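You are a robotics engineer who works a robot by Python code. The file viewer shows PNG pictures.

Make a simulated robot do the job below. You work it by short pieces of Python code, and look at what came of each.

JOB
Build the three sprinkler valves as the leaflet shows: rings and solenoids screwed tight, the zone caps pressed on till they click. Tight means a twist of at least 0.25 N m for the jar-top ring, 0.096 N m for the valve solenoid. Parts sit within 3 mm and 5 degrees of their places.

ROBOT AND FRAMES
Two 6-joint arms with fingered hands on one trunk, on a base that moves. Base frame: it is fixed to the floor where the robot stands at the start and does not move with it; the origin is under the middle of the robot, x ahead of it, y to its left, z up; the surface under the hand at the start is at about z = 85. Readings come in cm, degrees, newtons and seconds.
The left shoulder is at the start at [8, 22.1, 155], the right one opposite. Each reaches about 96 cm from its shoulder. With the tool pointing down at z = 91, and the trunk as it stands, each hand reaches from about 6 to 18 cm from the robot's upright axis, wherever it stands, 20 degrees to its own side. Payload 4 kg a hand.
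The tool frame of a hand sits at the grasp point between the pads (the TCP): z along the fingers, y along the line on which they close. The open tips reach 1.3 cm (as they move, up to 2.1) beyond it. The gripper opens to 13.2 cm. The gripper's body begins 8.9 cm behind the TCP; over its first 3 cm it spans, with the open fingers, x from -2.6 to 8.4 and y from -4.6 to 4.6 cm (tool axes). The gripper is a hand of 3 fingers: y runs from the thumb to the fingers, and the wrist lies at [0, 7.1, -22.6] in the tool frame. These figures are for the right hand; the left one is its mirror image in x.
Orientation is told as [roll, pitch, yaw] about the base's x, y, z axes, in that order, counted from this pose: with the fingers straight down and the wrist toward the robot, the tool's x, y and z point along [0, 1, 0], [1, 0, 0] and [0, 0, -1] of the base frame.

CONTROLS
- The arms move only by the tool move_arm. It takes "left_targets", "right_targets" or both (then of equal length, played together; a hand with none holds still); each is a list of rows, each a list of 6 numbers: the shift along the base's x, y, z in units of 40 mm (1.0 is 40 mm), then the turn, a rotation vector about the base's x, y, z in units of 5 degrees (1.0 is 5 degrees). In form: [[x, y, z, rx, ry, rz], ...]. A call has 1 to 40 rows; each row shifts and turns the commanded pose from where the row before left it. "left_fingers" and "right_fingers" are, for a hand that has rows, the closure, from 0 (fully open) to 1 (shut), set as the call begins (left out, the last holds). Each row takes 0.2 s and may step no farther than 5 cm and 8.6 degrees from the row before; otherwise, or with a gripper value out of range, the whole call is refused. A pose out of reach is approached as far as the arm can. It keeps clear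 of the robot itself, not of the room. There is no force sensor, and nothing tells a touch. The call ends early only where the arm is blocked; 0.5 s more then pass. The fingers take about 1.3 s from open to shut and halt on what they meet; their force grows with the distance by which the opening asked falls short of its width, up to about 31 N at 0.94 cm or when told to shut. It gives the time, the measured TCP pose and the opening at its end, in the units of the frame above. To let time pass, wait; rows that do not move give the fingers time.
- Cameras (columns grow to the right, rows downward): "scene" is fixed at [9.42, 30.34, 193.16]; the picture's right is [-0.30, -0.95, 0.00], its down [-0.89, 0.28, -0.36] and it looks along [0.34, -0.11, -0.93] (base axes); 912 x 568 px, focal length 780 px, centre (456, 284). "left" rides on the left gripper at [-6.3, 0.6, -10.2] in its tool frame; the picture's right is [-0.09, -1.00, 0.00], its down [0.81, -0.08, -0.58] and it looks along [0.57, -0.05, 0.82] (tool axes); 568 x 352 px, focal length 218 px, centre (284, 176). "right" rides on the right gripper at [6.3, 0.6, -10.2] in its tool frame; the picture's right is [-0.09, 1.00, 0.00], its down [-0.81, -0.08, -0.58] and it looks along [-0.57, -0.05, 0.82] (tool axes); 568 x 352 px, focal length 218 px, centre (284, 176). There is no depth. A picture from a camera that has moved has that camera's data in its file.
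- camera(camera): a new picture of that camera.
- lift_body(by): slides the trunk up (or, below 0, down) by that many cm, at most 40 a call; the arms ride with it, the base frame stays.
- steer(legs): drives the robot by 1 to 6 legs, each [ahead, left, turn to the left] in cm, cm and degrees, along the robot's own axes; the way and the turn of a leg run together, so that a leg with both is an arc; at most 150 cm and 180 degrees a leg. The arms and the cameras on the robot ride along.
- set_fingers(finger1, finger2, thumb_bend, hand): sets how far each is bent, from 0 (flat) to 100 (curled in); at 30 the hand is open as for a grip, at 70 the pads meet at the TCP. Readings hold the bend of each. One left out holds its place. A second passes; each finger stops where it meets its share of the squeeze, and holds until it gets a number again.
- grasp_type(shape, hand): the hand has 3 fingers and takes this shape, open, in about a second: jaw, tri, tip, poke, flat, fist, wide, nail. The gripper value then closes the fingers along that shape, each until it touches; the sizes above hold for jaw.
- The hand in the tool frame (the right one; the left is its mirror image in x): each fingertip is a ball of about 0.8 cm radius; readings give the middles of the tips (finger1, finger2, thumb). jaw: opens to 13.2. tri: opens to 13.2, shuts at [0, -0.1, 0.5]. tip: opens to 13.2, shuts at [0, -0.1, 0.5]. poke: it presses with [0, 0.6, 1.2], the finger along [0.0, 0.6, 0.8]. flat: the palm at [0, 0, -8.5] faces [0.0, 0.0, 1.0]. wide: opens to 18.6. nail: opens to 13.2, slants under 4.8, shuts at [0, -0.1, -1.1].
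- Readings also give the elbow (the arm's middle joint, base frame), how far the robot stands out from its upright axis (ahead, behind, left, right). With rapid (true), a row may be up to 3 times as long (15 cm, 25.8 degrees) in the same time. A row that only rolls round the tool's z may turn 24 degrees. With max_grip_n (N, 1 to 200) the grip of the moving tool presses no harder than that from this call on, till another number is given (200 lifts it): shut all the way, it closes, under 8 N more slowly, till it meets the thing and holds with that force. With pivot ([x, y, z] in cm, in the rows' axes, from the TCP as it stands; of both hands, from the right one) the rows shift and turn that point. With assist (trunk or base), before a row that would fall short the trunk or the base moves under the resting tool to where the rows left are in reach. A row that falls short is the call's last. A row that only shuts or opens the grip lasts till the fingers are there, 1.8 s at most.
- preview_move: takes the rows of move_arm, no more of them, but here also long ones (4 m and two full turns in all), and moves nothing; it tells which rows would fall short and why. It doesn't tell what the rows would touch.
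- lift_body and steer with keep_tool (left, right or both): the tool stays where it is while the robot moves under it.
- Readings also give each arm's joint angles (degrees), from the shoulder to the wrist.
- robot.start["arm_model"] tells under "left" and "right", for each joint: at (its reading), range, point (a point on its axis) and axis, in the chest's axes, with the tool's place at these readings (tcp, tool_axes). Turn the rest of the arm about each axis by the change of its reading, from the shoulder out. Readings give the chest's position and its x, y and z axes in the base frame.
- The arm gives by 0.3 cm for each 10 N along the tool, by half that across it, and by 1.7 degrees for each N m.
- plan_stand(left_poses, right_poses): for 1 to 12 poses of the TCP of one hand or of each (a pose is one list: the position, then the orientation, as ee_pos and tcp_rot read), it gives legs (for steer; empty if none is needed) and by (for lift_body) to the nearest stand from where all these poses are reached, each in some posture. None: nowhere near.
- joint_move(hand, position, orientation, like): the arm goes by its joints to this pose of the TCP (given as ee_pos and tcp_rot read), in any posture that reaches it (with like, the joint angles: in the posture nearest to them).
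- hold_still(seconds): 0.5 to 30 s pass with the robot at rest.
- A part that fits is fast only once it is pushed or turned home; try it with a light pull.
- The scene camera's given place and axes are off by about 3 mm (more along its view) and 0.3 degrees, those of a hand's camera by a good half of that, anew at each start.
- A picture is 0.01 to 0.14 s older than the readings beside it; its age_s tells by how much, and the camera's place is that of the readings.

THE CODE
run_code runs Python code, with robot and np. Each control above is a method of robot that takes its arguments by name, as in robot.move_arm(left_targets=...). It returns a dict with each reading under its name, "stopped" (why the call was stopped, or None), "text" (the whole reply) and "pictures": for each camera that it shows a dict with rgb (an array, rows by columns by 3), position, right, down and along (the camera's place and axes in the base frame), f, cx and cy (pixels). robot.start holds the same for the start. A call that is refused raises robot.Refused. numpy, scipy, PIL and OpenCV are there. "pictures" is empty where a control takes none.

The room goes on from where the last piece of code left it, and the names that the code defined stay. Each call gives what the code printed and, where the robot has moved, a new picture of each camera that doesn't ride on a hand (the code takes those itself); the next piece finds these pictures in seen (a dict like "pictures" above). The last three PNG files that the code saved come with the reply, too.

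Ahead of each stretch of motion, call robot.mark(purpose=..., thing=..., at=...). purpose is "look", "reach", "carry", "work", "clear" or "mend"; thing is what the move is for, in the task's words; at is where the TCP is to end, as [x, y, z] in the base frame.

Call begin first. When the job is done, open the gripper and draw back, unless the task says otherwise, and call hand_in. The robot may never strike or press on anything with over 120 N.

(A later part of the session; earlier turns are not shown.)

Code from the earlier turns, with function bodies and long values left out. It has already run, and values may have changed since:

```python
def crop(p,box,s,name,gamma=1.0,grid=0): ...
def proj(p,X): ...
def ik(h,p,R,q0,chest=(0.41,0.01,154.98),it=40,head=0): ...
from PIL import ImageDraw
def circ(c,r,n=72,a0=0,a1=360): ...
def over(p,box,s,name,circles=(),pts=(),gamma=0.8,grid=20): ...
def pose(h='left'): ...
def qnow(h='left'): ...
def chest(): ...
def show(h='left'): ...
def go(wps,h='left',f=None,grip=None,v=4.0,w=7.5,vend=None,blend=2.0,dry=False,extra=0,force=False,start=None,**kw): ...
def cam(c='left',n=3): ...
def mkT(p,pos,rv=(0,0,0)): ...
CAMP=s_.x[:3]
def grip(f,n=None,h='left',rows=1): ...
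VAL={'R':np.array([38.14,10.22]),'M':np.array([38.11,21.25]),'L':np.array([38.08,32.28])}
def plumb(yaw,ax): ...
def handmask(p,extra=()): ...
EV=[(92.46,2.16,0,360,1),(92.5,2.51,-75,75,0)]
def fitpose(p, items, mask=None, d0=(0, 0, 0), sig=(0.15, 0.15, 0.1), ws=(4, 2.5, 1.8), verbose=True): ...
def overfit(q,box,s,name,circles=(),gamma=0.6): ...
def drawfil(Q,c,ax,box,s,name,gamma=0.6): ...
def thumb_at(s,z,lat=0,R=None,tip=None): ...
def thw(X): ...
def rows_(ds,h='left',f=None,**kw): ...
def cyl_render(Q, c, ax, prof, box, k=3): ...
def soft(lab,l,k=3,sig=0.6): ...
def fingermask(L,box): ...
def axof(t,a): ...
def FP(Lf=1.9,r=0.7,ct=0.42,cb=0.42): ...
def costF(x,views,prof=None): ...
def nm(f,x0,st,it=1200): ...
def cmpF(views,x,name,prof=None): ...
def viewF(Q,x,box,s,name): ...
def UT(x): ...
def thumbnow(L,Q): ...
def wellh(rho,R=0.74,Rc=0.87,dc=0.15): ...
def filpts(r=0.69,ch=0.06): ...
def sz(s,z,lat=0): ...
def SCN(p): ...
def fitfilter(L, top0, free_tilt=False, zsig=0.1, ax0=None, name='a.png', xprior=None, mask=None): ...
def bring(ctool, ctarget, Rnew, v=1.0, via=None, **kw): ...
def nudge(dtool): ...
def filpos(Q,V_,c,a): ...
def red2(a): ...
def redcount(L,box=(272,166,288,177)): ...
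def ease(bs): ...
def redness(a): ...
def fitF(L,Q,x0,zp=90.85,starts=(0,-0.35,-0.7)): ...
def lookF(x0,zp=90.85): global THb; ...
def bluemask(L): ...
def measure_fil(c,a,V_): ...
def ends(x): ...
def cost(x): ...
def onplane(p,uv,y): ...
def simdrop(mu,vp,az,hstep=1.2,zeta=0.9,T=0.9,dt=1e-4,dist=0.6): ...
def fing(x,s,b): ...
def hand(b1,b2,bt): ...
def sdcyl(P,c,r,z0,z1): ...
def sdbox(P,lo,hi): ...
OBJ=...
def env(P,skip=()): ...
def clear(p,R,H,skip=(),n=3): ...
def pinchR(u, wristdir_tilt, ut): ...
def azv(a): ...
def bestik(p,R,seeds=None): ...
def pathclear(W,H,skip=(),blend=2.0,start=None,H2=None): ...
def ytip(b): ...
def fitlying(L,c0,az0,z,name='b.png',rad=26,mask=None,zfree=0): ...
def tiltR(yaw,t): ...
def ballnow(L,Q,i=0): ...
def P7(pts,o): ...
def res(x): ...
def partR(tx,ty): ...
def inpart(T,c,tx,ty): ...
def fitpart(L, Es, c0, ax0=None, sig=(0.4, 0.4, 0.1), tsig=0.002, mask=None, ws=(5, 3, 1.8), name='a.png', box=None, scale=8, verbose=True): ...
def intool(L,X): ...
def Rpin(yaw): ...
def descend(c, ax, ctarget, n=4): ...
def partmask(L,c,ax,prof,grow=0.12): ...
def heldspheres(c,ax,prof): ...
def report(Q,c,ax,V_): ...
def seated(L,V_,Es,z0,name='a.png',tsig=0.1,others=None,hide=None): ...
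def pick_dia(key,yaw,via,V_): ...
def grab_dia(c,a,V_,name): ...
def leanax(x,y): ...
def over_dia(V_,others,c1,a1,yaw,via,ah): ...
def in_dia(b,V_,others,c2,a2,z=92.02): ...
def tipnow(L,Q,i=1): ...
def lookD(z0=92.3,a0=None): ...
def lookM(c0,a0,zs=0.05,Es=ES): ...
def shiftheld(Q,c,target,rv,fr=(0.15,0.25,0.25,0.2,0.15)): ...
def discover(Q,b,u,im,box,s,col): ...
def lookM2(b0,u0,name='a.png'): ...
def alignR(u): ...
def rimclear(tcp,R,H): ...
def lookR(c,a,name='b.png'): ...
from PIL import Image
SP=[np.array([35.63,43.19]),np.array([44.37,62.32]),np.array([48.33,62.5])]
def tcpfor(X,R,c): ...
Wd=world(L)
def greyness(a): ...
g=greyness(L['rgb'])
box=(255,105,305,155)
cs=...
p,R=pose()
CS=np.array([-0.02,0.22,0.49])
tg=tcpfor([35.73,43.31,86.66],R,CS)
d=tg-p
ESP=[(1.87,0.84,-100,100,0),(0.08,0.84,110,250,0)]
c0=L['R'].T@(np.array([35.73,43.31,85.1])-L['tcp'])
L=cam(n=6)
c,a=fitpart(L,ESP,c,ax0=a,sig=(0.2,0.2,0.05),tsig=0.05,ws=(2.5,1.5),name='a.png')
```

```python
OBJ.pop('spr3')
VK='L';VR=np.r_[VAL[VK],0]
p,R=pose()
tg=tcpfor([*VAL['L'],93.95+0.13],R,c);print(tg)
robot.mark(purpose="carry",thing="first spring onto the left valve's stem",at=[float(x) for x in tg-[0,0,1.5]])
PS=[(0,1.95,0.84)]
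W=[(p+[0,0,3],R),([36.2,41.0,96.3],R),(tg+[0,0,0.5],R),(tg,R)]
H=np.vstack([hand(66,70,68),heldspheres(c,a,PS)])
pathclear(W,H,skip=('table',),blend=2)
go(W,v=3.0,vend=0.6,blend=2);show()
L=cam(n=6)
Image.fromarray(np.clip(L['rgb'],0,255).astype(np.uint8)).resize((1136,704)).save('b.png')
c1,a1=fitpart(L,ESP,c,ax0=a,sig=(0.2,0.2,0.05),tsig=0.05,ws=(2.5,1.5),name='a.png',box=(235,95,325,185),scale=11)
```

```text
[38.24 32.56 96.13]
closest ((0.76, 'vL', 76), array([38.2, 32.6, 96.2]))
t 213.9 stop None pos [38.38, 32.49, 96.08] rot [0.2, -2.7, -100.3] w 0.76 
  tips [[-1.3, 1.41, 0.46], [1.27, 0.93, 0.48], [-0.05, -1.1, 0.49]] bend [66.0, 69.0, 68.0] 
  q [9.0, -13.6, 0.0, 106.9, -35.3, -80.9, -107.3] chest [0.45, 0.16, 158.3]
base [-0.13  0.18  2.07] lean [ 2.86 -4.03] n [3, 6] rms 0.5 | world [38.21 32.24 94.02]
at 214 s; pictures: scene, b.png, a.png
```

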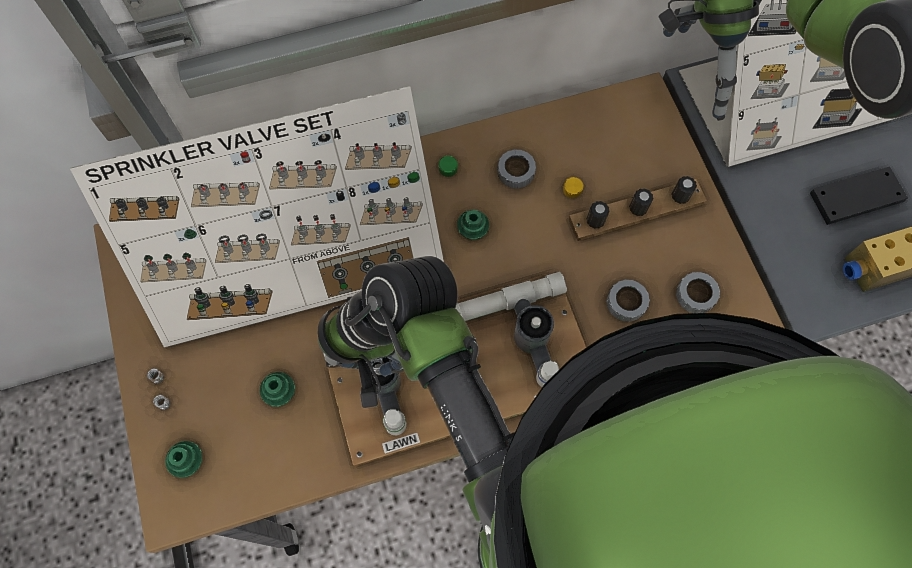

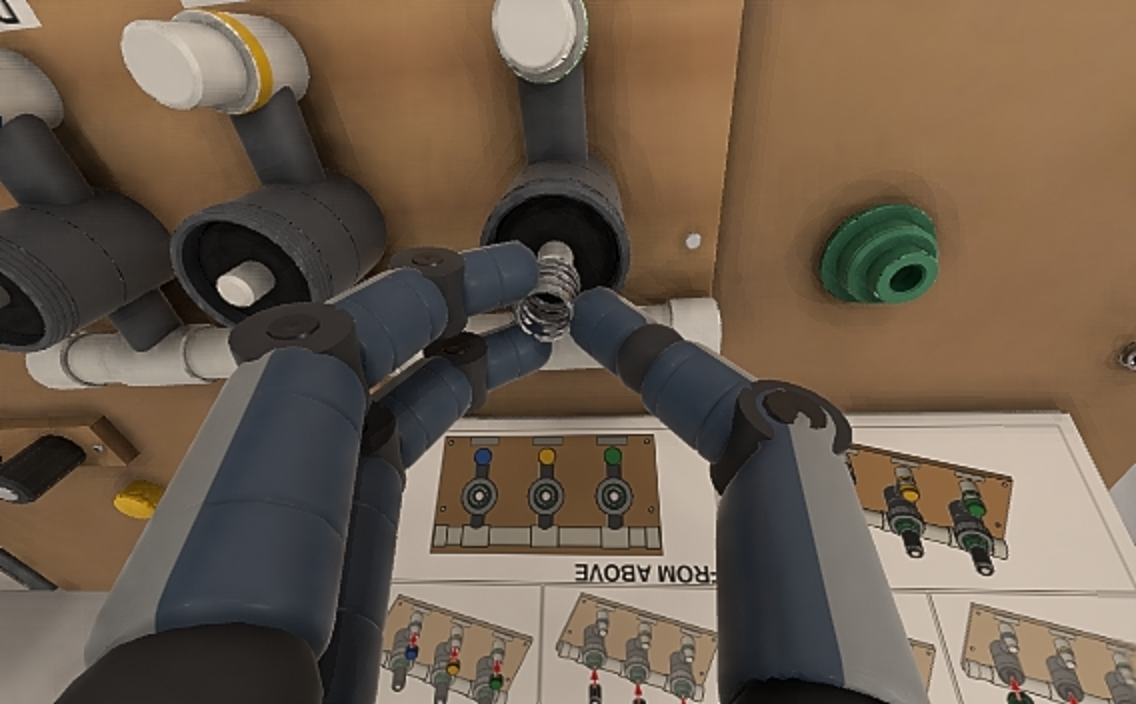

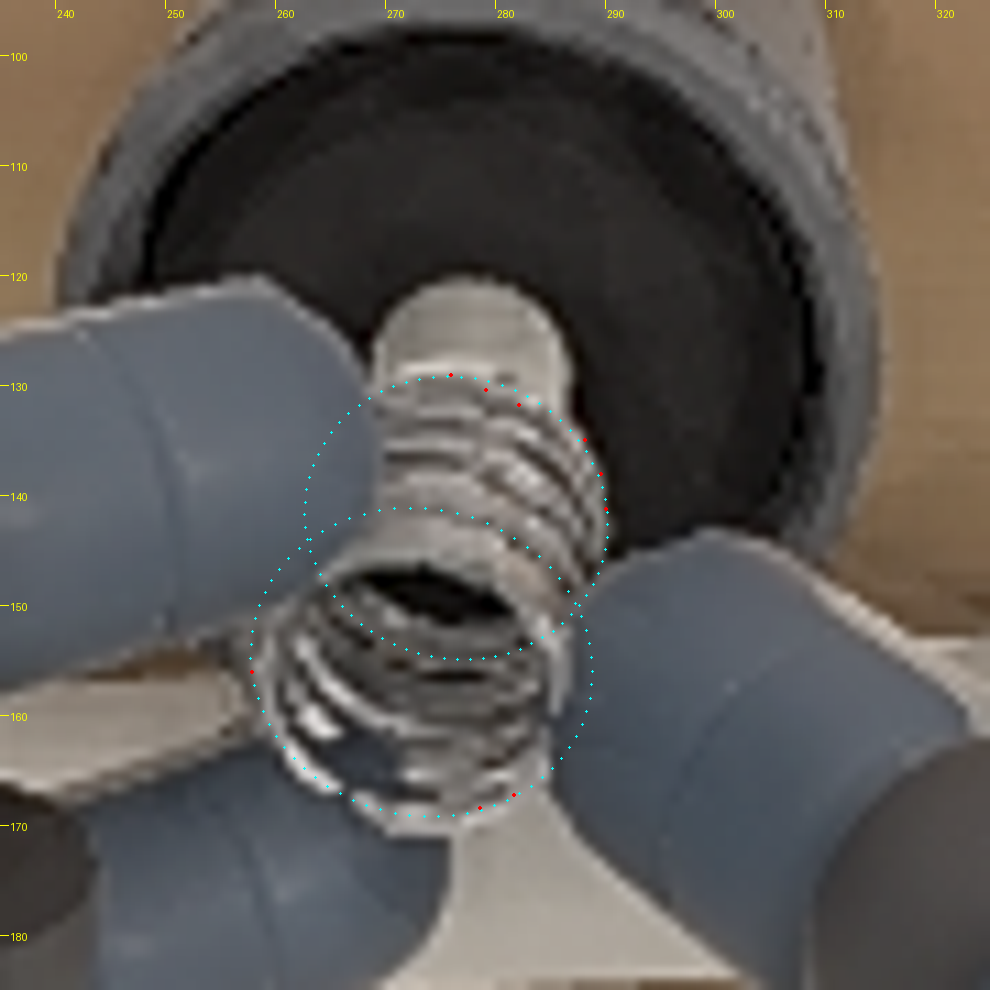

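```python
cs=np.array([-0.11,0.19,2.06]);as_=np.array([0,-np.tan(np.radians(4.3)),1]);as_/=np.linalg.norm(as_)
def lookspr(K,cs,as_,name='a.png',others=None):
    L=cam(n=6);m=handmask(L)|partmask(L,cs,as_,PS,grow=0.05)
    Q=fitpose(L,[(VAL[k],EV) for k in (others or [K])],m)
    c0=Q['R'].T@(np.r_[VAL[K],91.63]-Q['tcp'])
    cd,ad=fitpart(L,[(0.3,0.595,100,260,-1)],c0,ax0=Q['R'].T@[0,0,-1.],sig=(0.1,0.1,0.003),ws=(2.5,1.5),mask=partmask(L,cs,as_,PS,grow=0.05)|bluemask(L)&False,name=None)
    st=report(Q,cd,ad,K);b=report(Q,cs,as_,K)
    T=mkT(L,CAMP);box=(235,95,325,185);im=crop(L,box,11,None,0.7,10);d=ImageDraw.Draw(im)
    for (cc,aa,lst,col) in [(cs,as_,[(0.08,0.84),(1.87,0.84)],(0,255,255)),(cd,ad,[(0.3,0.595),(1.54,0.595)],(255,0,0))]:
        q=inpart(T,cc,aa[0]/aa[2],aa[1]/aa[2])
        for z,r in lst:
            for u,v in (proj(q,circ(np.r_[0,0,z],r,60))-box[:2])*11:d.ellipse([u-1,v-1,u+1,v+1],fill=col)
    for u,v in (proj(Q,circ(np.r_[VAL[K],92.46],2.16,90))-box[:2])*11:d.ellipse([u-1,v-1,u+1,v+1],fill=(255,255,0))
    im.save(name);return L,Q,st,b
L,Q,st,b=lookspr('L',cs,as_,others=['L','M'])
```

```text
offset [-0.02  0.09 -0.03] rot [ 0.01  0.03 -0.13] n [27, 34, 12] rms px 0.31
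base [-0.12  0.14  4.42] lean [-0.17 -2.7 ] n [13] rms 0.2 | world [38.22 32.17 91.67]
base rel. axis [ 0.11 -0.03 91.63] tilt x,y deg [ 0. -0.]
base rel. axis [ 0.12  0.02 93.99] tilt x,y deg [-0.5 -1.5]
at 214 s; pictures: a.png
```

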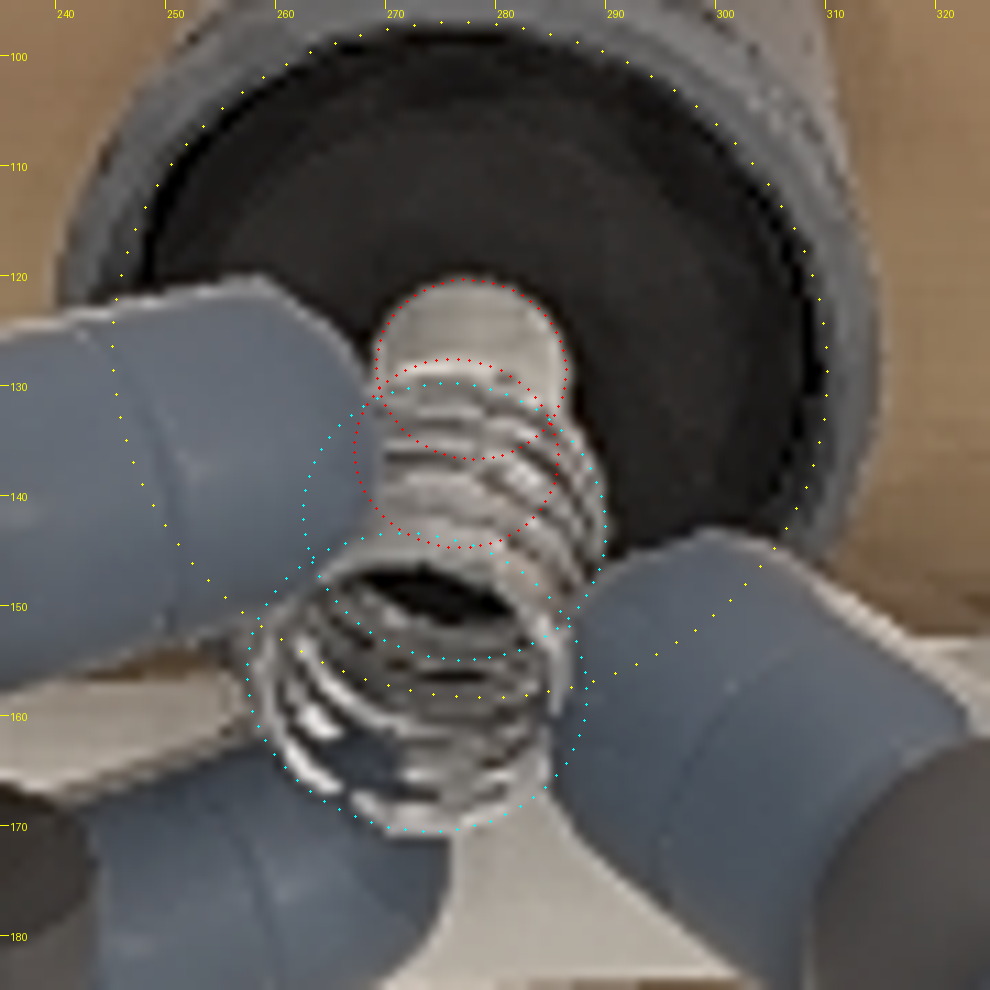

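```python
rows_([(-0.02,-0.03,-0.3),(-0.01,-0.02,-0.22),(0,0,-0.1)]);show()
L,Q,st,b=lookspr('L',cs,as_,others=['L','M'])
```

```text
t 214.7 stop None pos [38.23, 32.52, 95.54] rot [0.2, -2.7, -100.3] w 0.75 
  tips [[-1.3, 1.41, 0.46], [1.27, 0.93, 0.48], [-0.05, -1.1, 0.49]] bend [67.0, 69.0, 68.0] 
  q [9.0, -13.5, 0.0, 105.9, -35.3, -80.1, -106.8] chest [0.45, 0.15, 158.3]
offset [ 0.1  -0.01 -0.07] rot [-0.    0.02 -0.07] n [27, 33, 14] rms px 0.33
base [-0.12  0.1   3.85] lean [-0.18 -2.71] n [13] rms 0.13 | world [38.07 32.27 91.7 ]
base rel. axis [ 0.09 -0.03 91.63] tilt x,y deg [ 0. -0.]
base rel. axis [ 0.09 -0.04 93.42] tilt x,y deg [-0.5 -1.5]
at 215 s; pictures: scene, a.png
```

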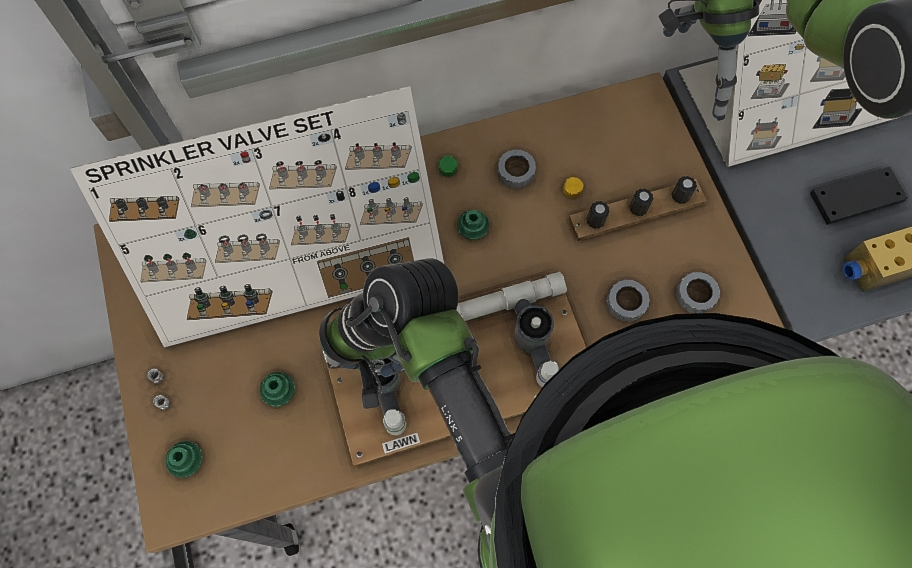

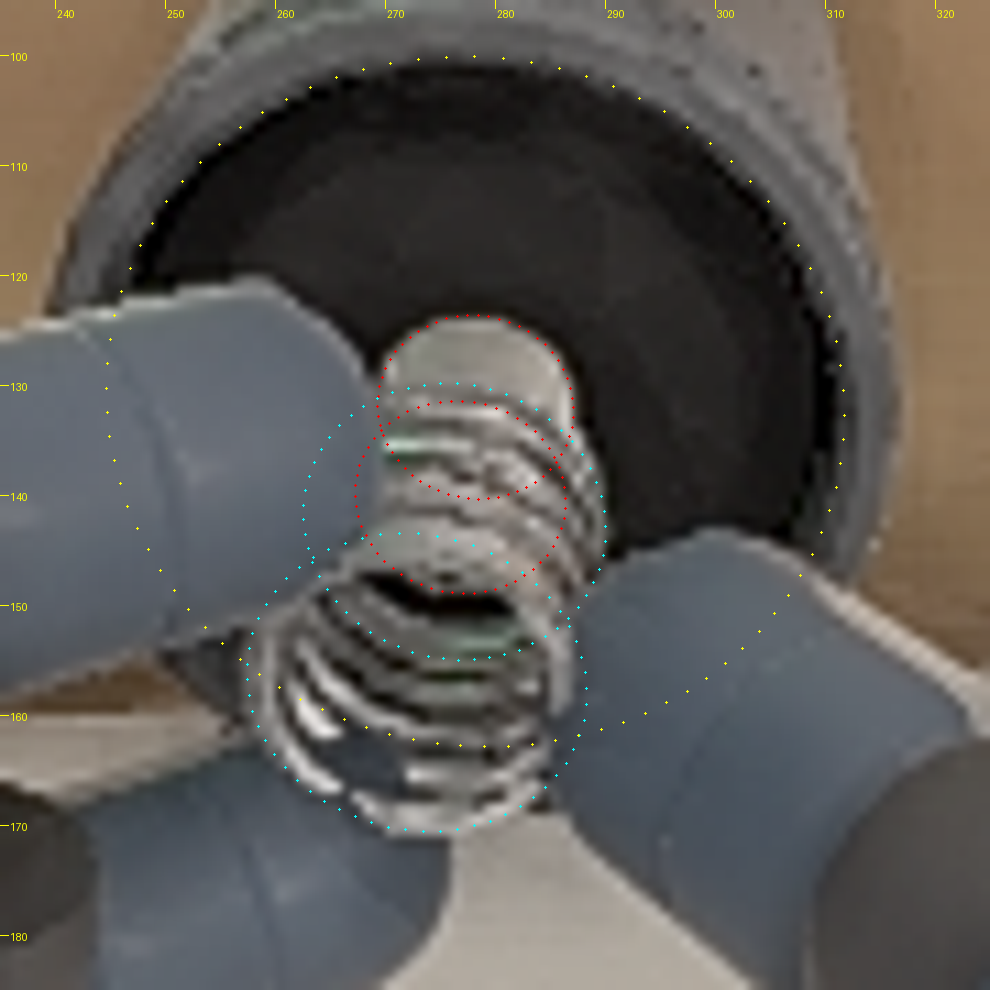

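```python
rows_([(0,0,-0.15),(0,0,-0.2),(0,0.01,-0.25),(0,0.01,-0.25),(0,0,-0.15)]);show()
L,Q,st,b=lookspr('L',cs,as_,others=['L','M'])
```

```text
t 216.1 stop None pos [38.54, 32.55, 94.5] rot [0.3, -2.7, -100.3] w 0.75 
  tips [[-1.3, 1.41, 0.46], [1.27, 0.93, 0.48], [-0.05, -1.1, 0.49]] bend [67.0, 69.0, 68.0] 
  q [9.1, -13.3, 0.0, 104.0, -35.5, -78.7, -105.8] chest [0.46, 0.16, 158.3]
offset [-0.09 -0.02 -0.08] rot [-0.01  0.1  -0.09] n [22, 2, 35, 16] rms px 0.35
base [-0.25  0.18  2.79] lean [-0.2  -2.73] n [1] rms 0.2 | world [38.26 32.28 91.72]
base rel. axis [ 0.06 -0.03 91.63] tilt x,y deg [ 0. -0.]
base rel. axis [ 0.2  -0.02 92.36] tilt x,y deg [-0.5 -1.5]
at 216 s; pictures: scene, a.png
```

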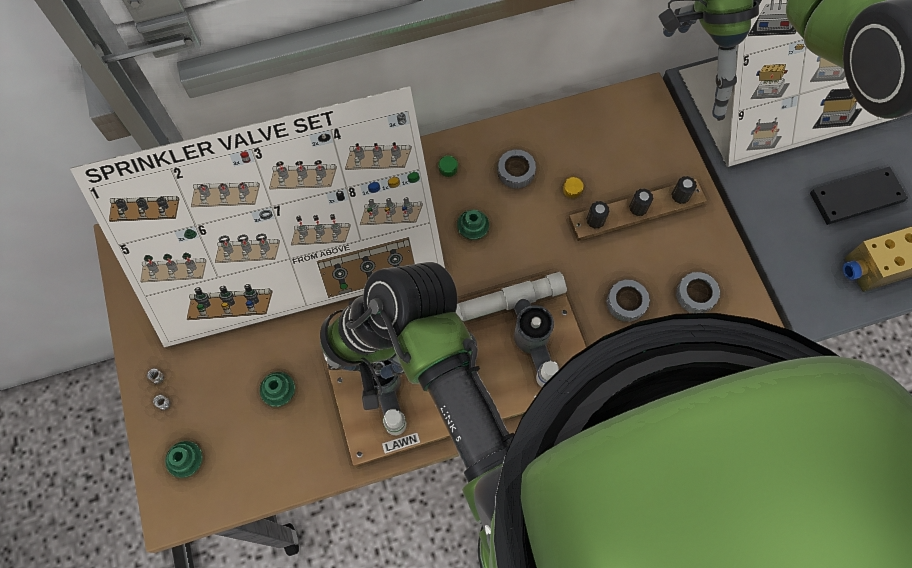

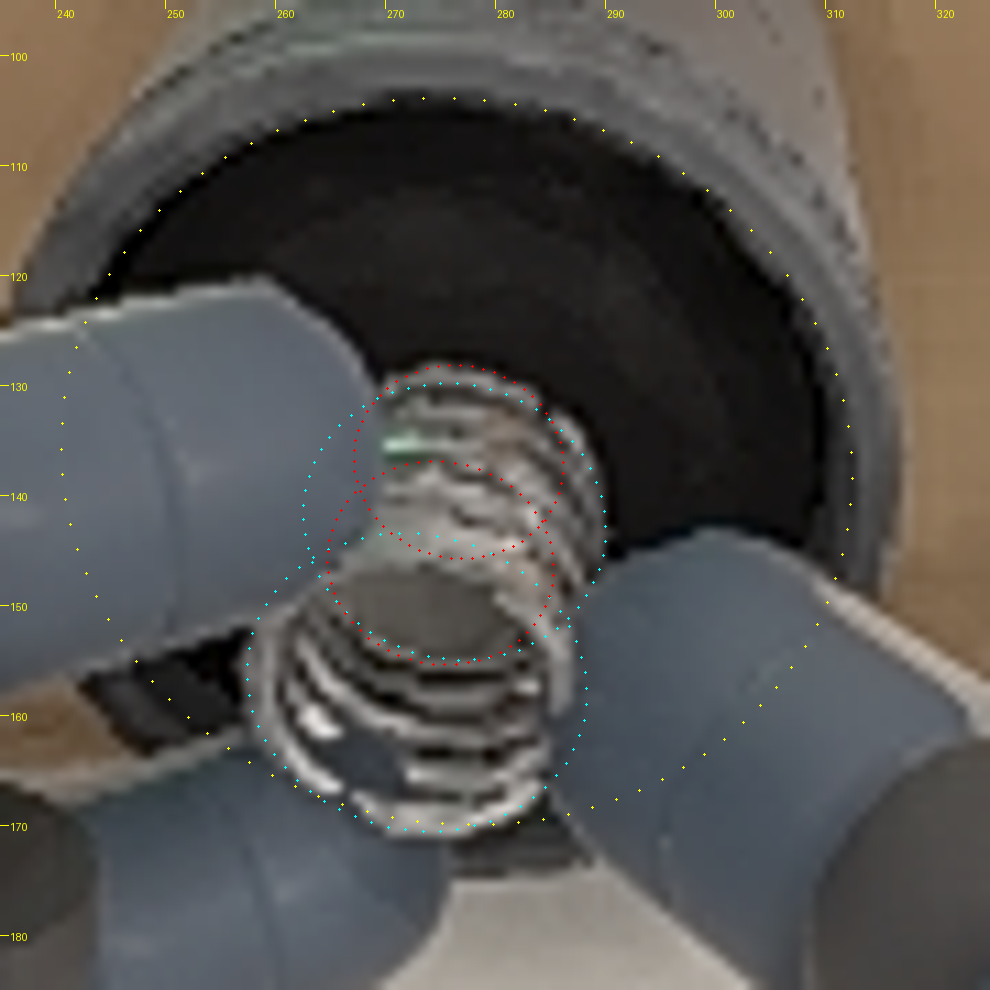

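```python
robot.mark(purpose="clear",thing="first spring",at=[38.4,32.6,97.0])
rows_([(0,0,0),(0,0,0),(0,0,0),(0,0,0.3),(0,0,0.9),(0,0,0.9),(0,0,0.4)],f=0.76);show()
L=cam(n=6)
def sprseat(L,K,others=None,name='a.png'):
    Q=fitpose(L,[(VAL[k],EV) for k in (others or [K])],handmask(L),verbose=False)
    c0=Q['R'].T@(np.r_[VAL[K],91.93]-Q['tcp'])
    c,a=fitpart(L,ESP,c0,ax0=Q['R'].T@[0,0,-1.],tsig=0.03,sig=(0.1,0.1,0.2),ws=(3,2,1.5),name=name);report(Q,c,a,K);return Q
Q=sprseat(L,'L',['L','M'])
Image.fromarray(np.clip(L['rgb'],0,255).astype(np.uint8)).resize((1136,704)).save('b.png')
```

```text
t 218.8 stop None pos [38.35, 32.54, 96.91] rot [0.2, -2.7, -100.3] w 3.11 
  tips [[-1.24, 2.26, 0.48], [1.22, 2.25, 0.5], [0.01, -2.49, 0.41]] bend [61.0, 61.0, 60.0] 
  q [9.1, -13.6, 0.0, 108.3, -35.1, -81.9, -108.2] chest [0.45, 0.16, 158.3]
base [-0.22  0.09  4.79] lean [-0.64 -3.07] n [16, 6] rms 0.22 | world [38.1  32.27 92.13]
base rel. axis [ 0.01  0.02 92.01] tilt x,y deg [ 0.6 -0.2]
at 219 s; pictures: scene, a.png, b.png
```

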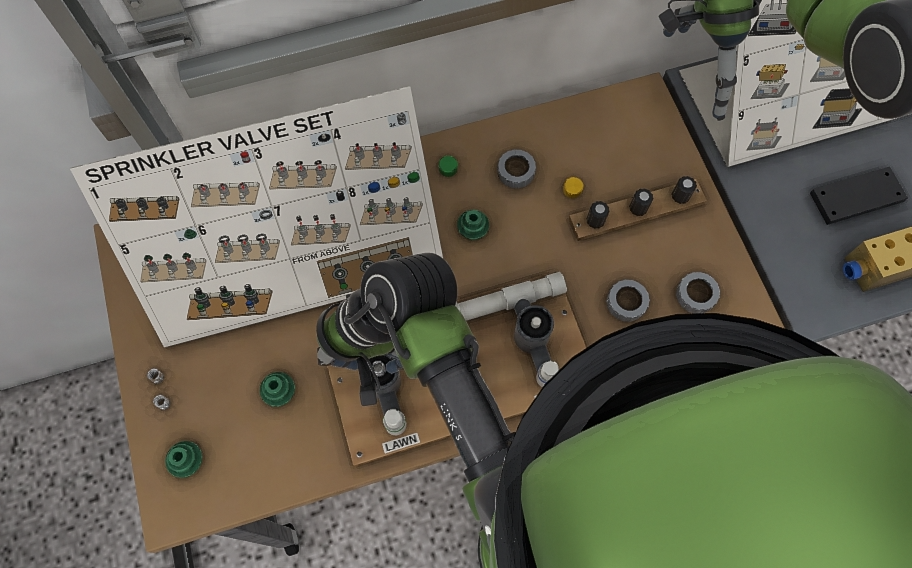

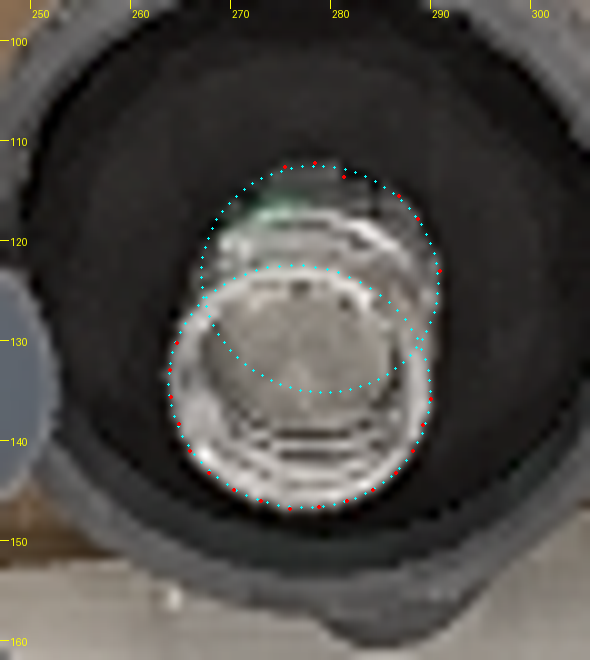

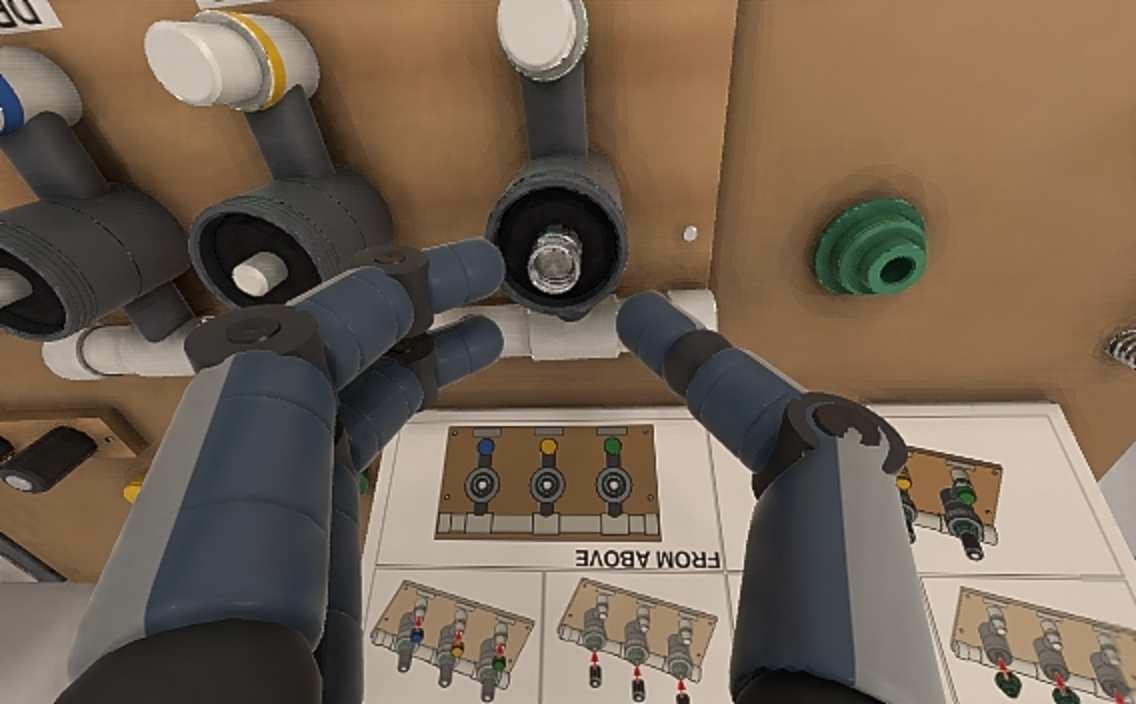

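```python
OBJ['vL']=(OBJ['vL'][0],[(2.6,92.5),(0.85,94.0)])
for s,k in zip(SP[1:],('spr2','spr1')):
  for yaw in (-100,-80):
    R=tiltR(yaw,2.7);tg=tcpfor([*(s+0.1),86.66],R,CS)
    q,e=ik('left',tg,R,qnow('left'),chest())
    print(k,yaw,tg,q.round(),round(e,2),clear(tg,R,hand(60,60,60),skip=(k,'table'),n=3))
R=tiltR(-100,2.7);tg=tcpfor([*(SP[1]+0.1),86.66],R,CS)
W=[([39.5,39,97.0],R),([43.6,59,93],R),(tg+[0,0,2.8],R)]
pathclear(W,hand(60,60,60),blend=3)
go(W,dry=True,blend=3,vend=1.0)
```

```text
spr2 -100 [44.53 62.66 87.14] [  44.   24.   45.  -32.  -42. -125.] 0.0 [(2.16, 'spr1', 15), (4.12, 'bon2', 1), (6.26, 'leaflet', 15)]
spr2 -80 [44.45 62.66 87.14] [  43.   28.   39.  -40.  -52. -101.] 0.0 [(1.3, 'spr1', 15), (4.94, 'bon2', 0), (5.51, 'leaflet', 15)]
spr1 -100 [48.49 62.84 87.14] [  41.   34.   29.  -38.  -38. -116.] 0.0 [(1.33, 'spr2', 0), (2.48, 'leaflet', 15), (8.03, 'bon2', 2)]
spr1 -80 [48.41 62.84 87.14] [ 40.  43.  10. -48. -44. -87.] 0.58 [(1.76, 'leaflet', 29), (2.21, 'spr2', 0), (8.4, 'bon2', 61)]
closest ((1.39, 'vL', 14), array([38.7, 34.5, 96.9]))
[38.57 33.79 96.93] [   0.16   -2.7  -100.24] [  11.  -13.  107.  -35.  -81. -110.] 0.0
[39.   36.2  96.96] [   0.09   -2.7  -100.13] [  15.  -11.  106.  -34.  -79. -113.] 0.0
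[39.65 39.7  96.77] [   0.    -2.7 -100. ] [  21.   -8.  103.  -33.  -76. -118.] 0.0
[40.4  43.39 96.12] [   0.    -2.7 -100. ] [  26.   -5.   99.  -31.  -72. -122.] 0.0
[41.15 47.06 95.39] [   0.    -2.7 -100. ] [  31.   -1.   94.  -30.  -69. -125.] 0.0
[41.91 50.73 94.65] [   0.    -2.7 -100. ] [  35.    3.   88.  -28.  -65. -128.] 0.0
[42.66 54.41 93.92] [   0.    -2.7 -100. ] [  38.    7.   81.  -27.  -62. -131.] 0.0
[43.34 57.69 93.14] [   0.    -2.7 -100. ] [  41.   12.   74.  -27.  -58. -132.] 0.0
[43.89 60.09 91.97] [   0.    -2.7 -100. ] [  43.   16.   66.  -27.  -54. -132.] 0.0
[44.28 61.67 90.77] [   0.    -2.7 -100. ] [  44.   19.   60.  -28.  -51. -131.] 0.0
[44.53 62.66 89.94] [   0.    -2.7 -100. ] [  44.   21.   55.  -29.  -48. -130.] 0.0
check (np.float64(34.0), np.float64(0.0), array([  44.,   21.,   55.,  -29.,  -48., -130.])) 11 rows
every row is in reach
left fingertips at the last pose, as now bent (base frame): [[42.9, 60.6, 89.6], [45.3, 60.2, 89.6], [44.9, 65.1, 89.5]]
at 219 s; pictures: scene
```

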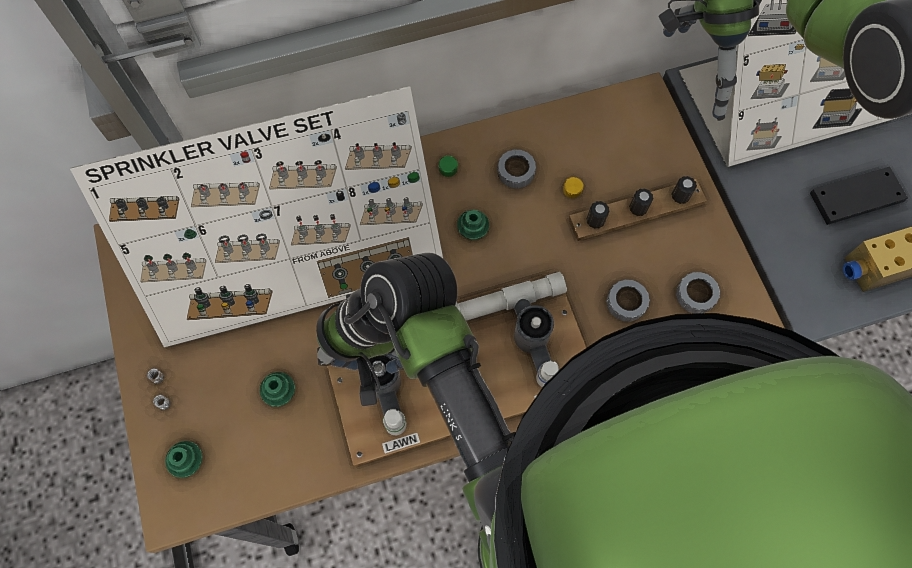

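```python
robot.mark(purpose="reach",thing="second spring",at=[float(x) for x in tg])
go(W,blend=3,vend=1.0);show()
L=cam(n=6)
c0=L['R'].T@(np.r_[SP[1]+0.1,85.1]-L['tcp']);print(c0)
c,a=fitpart(L,ESP,c0,sig=(0.3,0.3,0.05),ws=(5,3,1.5),name='a.png')
```

```text
t 222.2 stop None pos [44.39, 62.87, 89.77] rot [-0.3, -2.9, -99.8] w 3.14 
  tips [[-1.24, 2.26, 0.48], [1.25, 2.34, 0.53], [0.01, -2.49, 0.41]] bend [61.0, 61.0, 60.0] 
  q [44.6, 21.3, 0.0, 54.9, -28.4, -48.1, -130.7] chest [0.62, 0.15, 158.24]
[0.18 0.19 4.68]
base [0.16 0.13 4.69] lean [ 0.3 -2.9] n [16, 8] rms 0.18 | world [44.46 62.48 85.1 ]
at 222 s; pictures: scene, a.png
```

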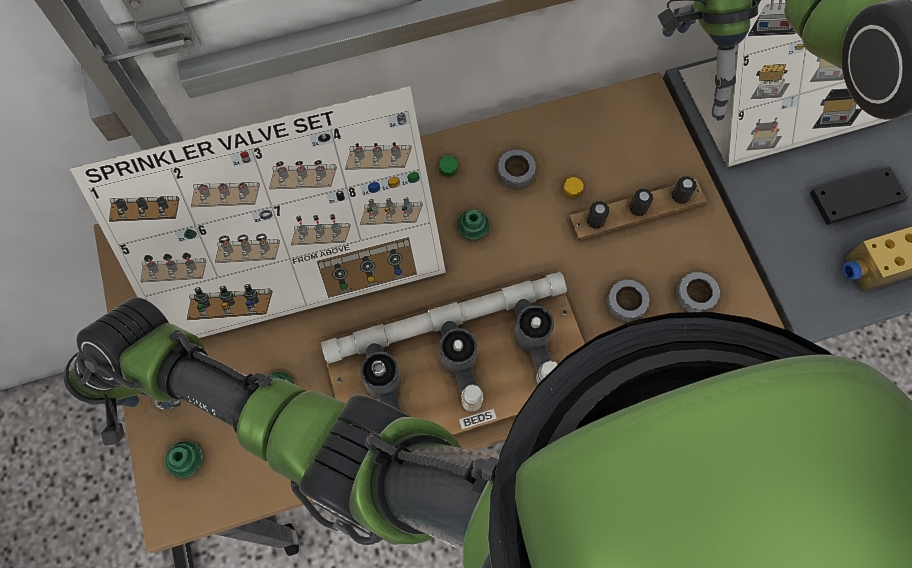

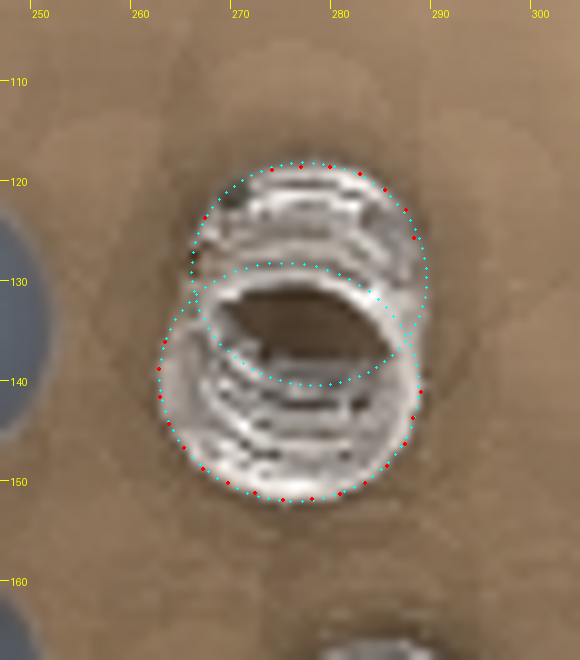

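```python
def pickspring(c,a):
    rows_(descend(c,a,[-0.03,0.17,2.06]));show()
    L=cam(n=4)
    c,a=fitpart(L,ESP,[-0.03,0.17,2.06],sig=(0.2,0.2,0.08),ws=(3,2,1.5),name='b.png')
    if np.hypot(c[0]+0.03,c[1]-0.17)<0.2 and abs(c[2]-2.06)<0.2:
        grip(0.97,6);show();L=cam(n=6)
        c,a=fitpart(L,ESP,c,ax0=a,sig=(0.2,0.2,0.02),tsig=0.05,ws=(3,2,1.5),mask=bluemask(L)&handmask(L),name='a.png',box=(245,120,305,180),scale=14)
    return L,c,a
L,c,a=pickspring(c,a)
```

```text
t 223.4 stop None pos [44.6, 62.57, 87.42] rot [-0.3, -2.9, -99.8] w 3.14 
  tips [[-1.24, 2.26, 0.48], [1.25, 2.34, 0.53], [0.01, -2.49, 0.41]] bend [61.0, 61.0, 60.0] 
  q [44.3, 23.5, 0.0, 47.0, -31.3, -43.4, -126.3] chest [0.62, 0.15, 158.24]
base [-0.11  0.02  2.17] lean [ 0.3 -2.9] n [16, 9] rms 0.29 | world [44.46 62.46 85.25]
t 224.9 stop None pos [44.59, 62.56, 87.41] rot [-0.3, -2.9, -99.8] w 0.92 
  tips [[-1.18, 0.95, 0.51], [1.21, 1.35, 0.47], [-0.03, -1.17, 0.29]] bend [69.0, 67.0, 67.0] 
  q [44.3, 23.5, 0.0, 47.0, -31.3, -43.4, -126.3] chest [0.62, 0.15, 158.24]
base [0.1  0.09 2.17] lean [ 0.26 -0.52] n [7, 5] rms 0.53 | world [44.64 62.35 85.25]
at 225 s; pictures: scene, b.png, a.png
```

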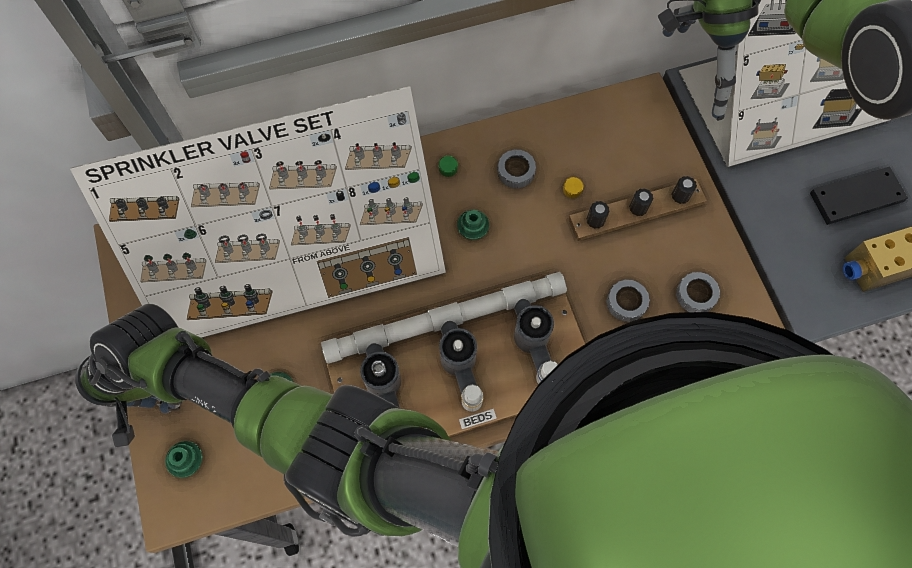

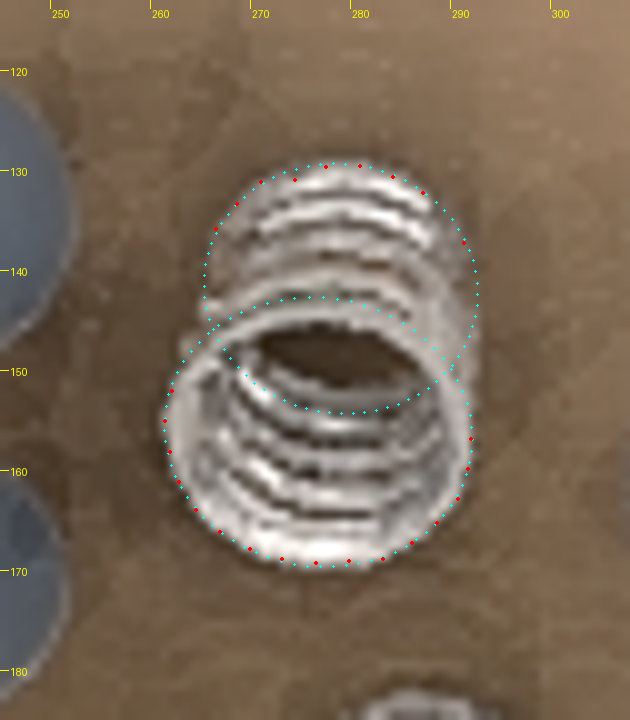

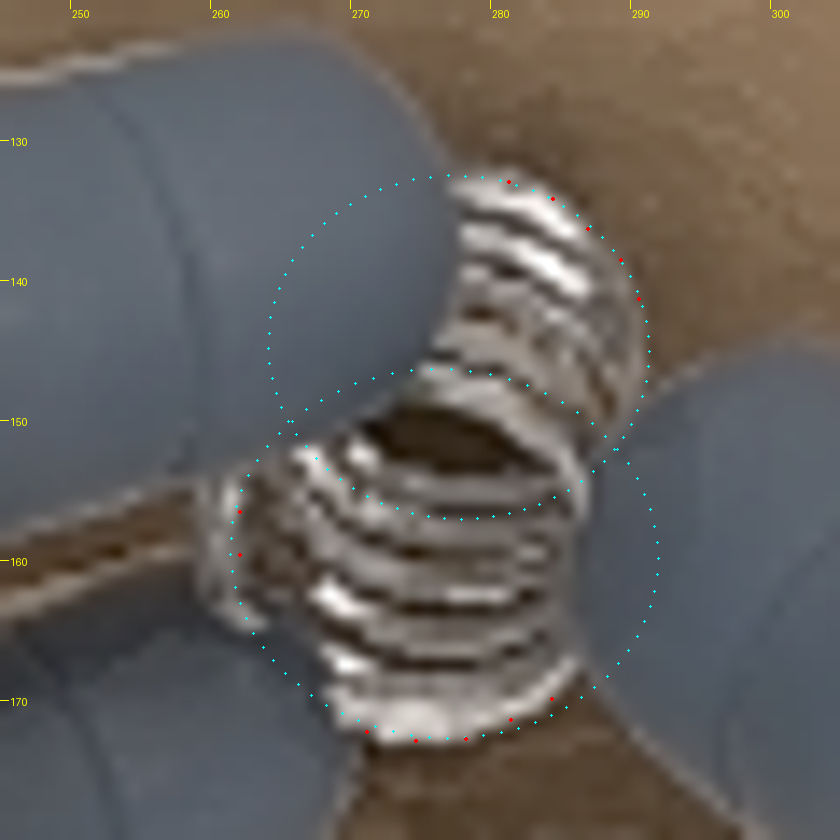

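```python
robot.mark(purpose="mend",thing="grip on the second spring, too high",at=[44.65,62.5,87.15])
p,R=pose();d=R@np.array([0.1,-0.03,0]);d[2]=-0.22
rows_([(0,0,0),(0,0,0),d*0.5,d*0.5],f=0.82);show()
L=cam(n=4)
c,a=fitpart(L,ESP,[0.0,0.12,1.98],sig=(0.2,0.2,0.1),ws=(3,2,1.5),name='b.png')
```

```text
t 227.0 stop None pos [44.67, 62.59, 87.02] rot [-0.3, -2.9, -99.8] w 2.27 
  tips [[-1.13, 2.0, 0.58], [1.24, 1.94, 0.44], [0.04, -2.17, 0.44]] bend [63.0, 63.0, 63.0] 
  q [44.2, 24.0, 0.0, 45.9, -31.7, -42.9, -125.6] chest [0.62, 0.15, 158.24]
base [0.01 0.15 1.99] lean [ 0.3 -2.9] n [16, 11] rms 0.33 | world [44.63 62.35 85.04]
at 227 s; pictures: scene, b.png
```

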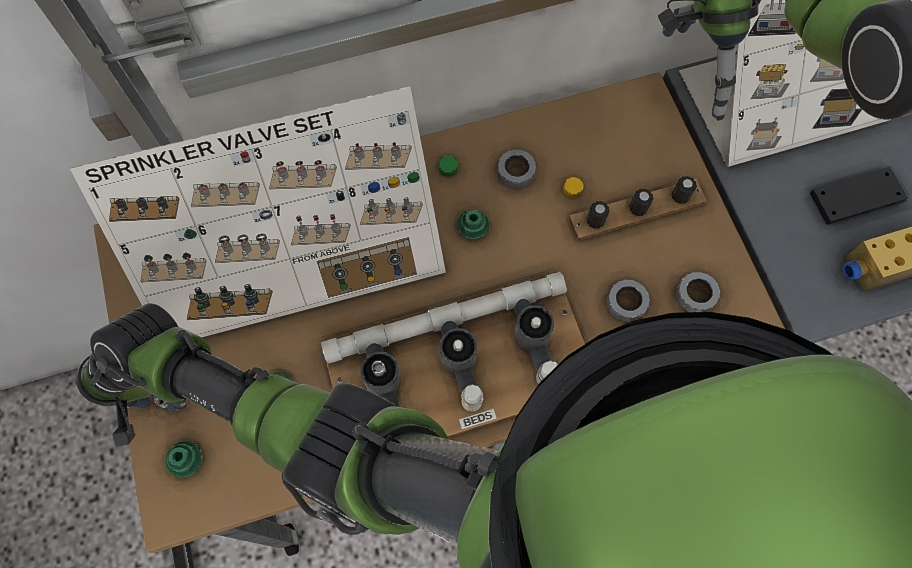

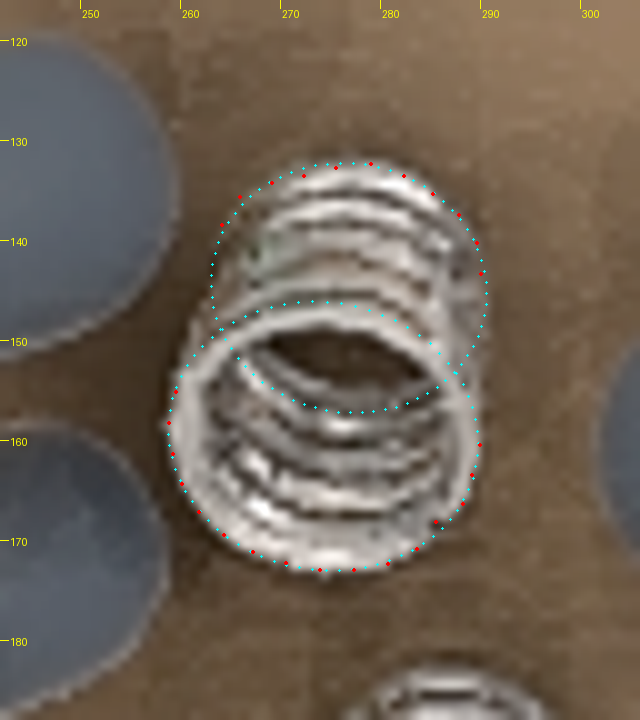

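```python
grip(0.97,6);show();L=cam(n=6)
c,a=fitpart(L,ESP,c,ax0=a,sig=(0.2,0.2,0.02),tsig=0.05,ws=(3,2,1.5),mask=bluemask(L)&handmask(L),name='a.png',box=(245,120,305,180),scale=14)
```

```text
t 228.2 stop None pos [44.69, 62.59, 87.02] rot [-0.3, -2.9, -99.8] w 0.76 
  tips [[-1.17, 1.03, 0.47], [1.21, 1.38, 0.47], [0.02, -1.13, 0.42]] bend [69.0, 67.0, 68.0] 
  q [44.2, 24.0, 0.0, 45.8, -31.7, -42.9, -125.6] chest [0.62, 0.15, 158.24]
base [0.12 0.18 1.99] lean [-0.47 -3.29] n [7, 5] rms 0.29 | world [44.75 62.29 85.04]
at 228 s; pictures: scene, a.png
```

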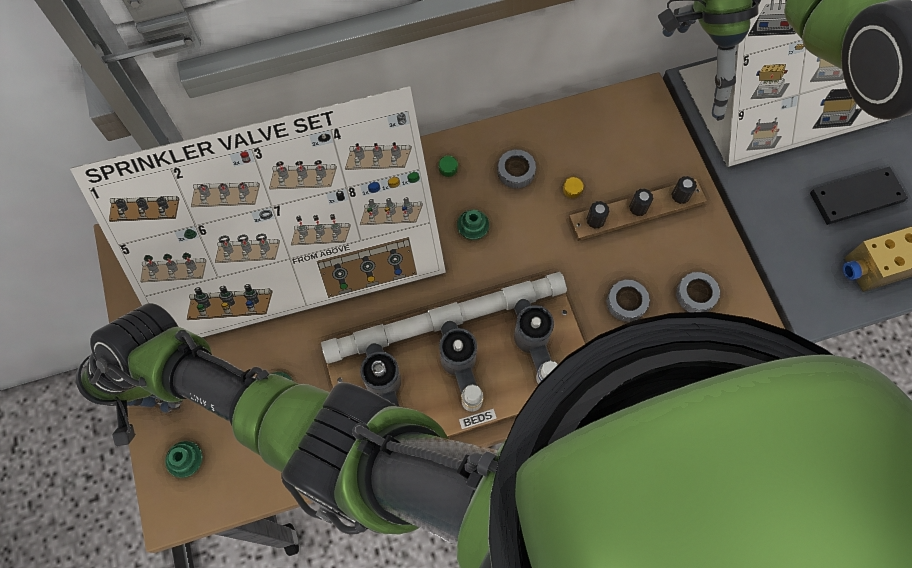

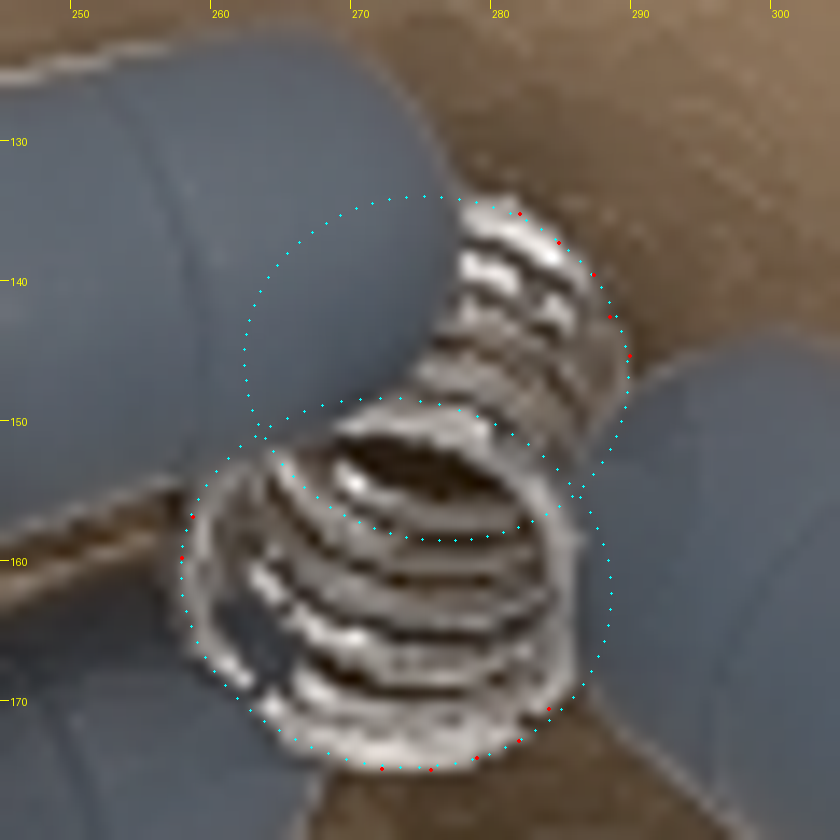

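```python
OBJ.pop('spr2')
cs,as_=c,a
p,R=pose();Rn=plumb(-100,as_)
tg=tcpfor([*VAL['M'],93.6+0.1],Rn,cs);print(tg)
robot.mark(purpose="carry",thing="second spring onto the middle valve's stem",at=[float(x) for x in tg-[0,0,1.2]])
W=[(p+[0,0,3.5],R),([39.6,40,97.6],Rn),(tg+[0,3,1.9],Rn),(tg+[0,0,0.8],Rn),(tg,Rn)]
H=np.vstack([hand(69,67,68),heldspheres(cs,as_,PS)])
pathclear(W,H,skip=('table',),blend=2)
go(W,v=3.5,vend=0.5,blend=2);show()
L,Q,st,b=lookspr('M',cs,as_,others=['R','M'])
```

```text
[38.03 21.56 95.67]
closest ((0.49, 'vM', 72), array([38. , 21.6, 95.9]))
t 232.6 stop None pos [38.15, 21.65, 95.82] rot [0.7, -3.4, -99.8] w 0.82 
  tips [[-1.17, 1.03, 0.47], [1.22, 1.33, 0.48], [0.02, -1.22, 0.41]] bend [69.0, 67.0, 68.0] 
  q [-12.0, -13.6, 0.0, 106.3, -36.8, -93.0, -89.4] chest [0.39, -0.03, 158.29]
offset [-0.04 -0.04 -0.17] rot [ 0.05  0.07 -0.09] n [37, 14, 27] rms px 0.27
base [0.1  0.1  4.03] lean [-0.62 -3.36] n [9] rms 0.1 | world [38.24 21.29 91.81]
base rel. axis [ 0.07  0.01 91.63] tilt x,y deg [ 0. -0.]
base rel. axis [ 0.07  0.04 93.67] tilt x,y deg [-0.1  0.1]
at 233 s; pictures: scene, a.png
```

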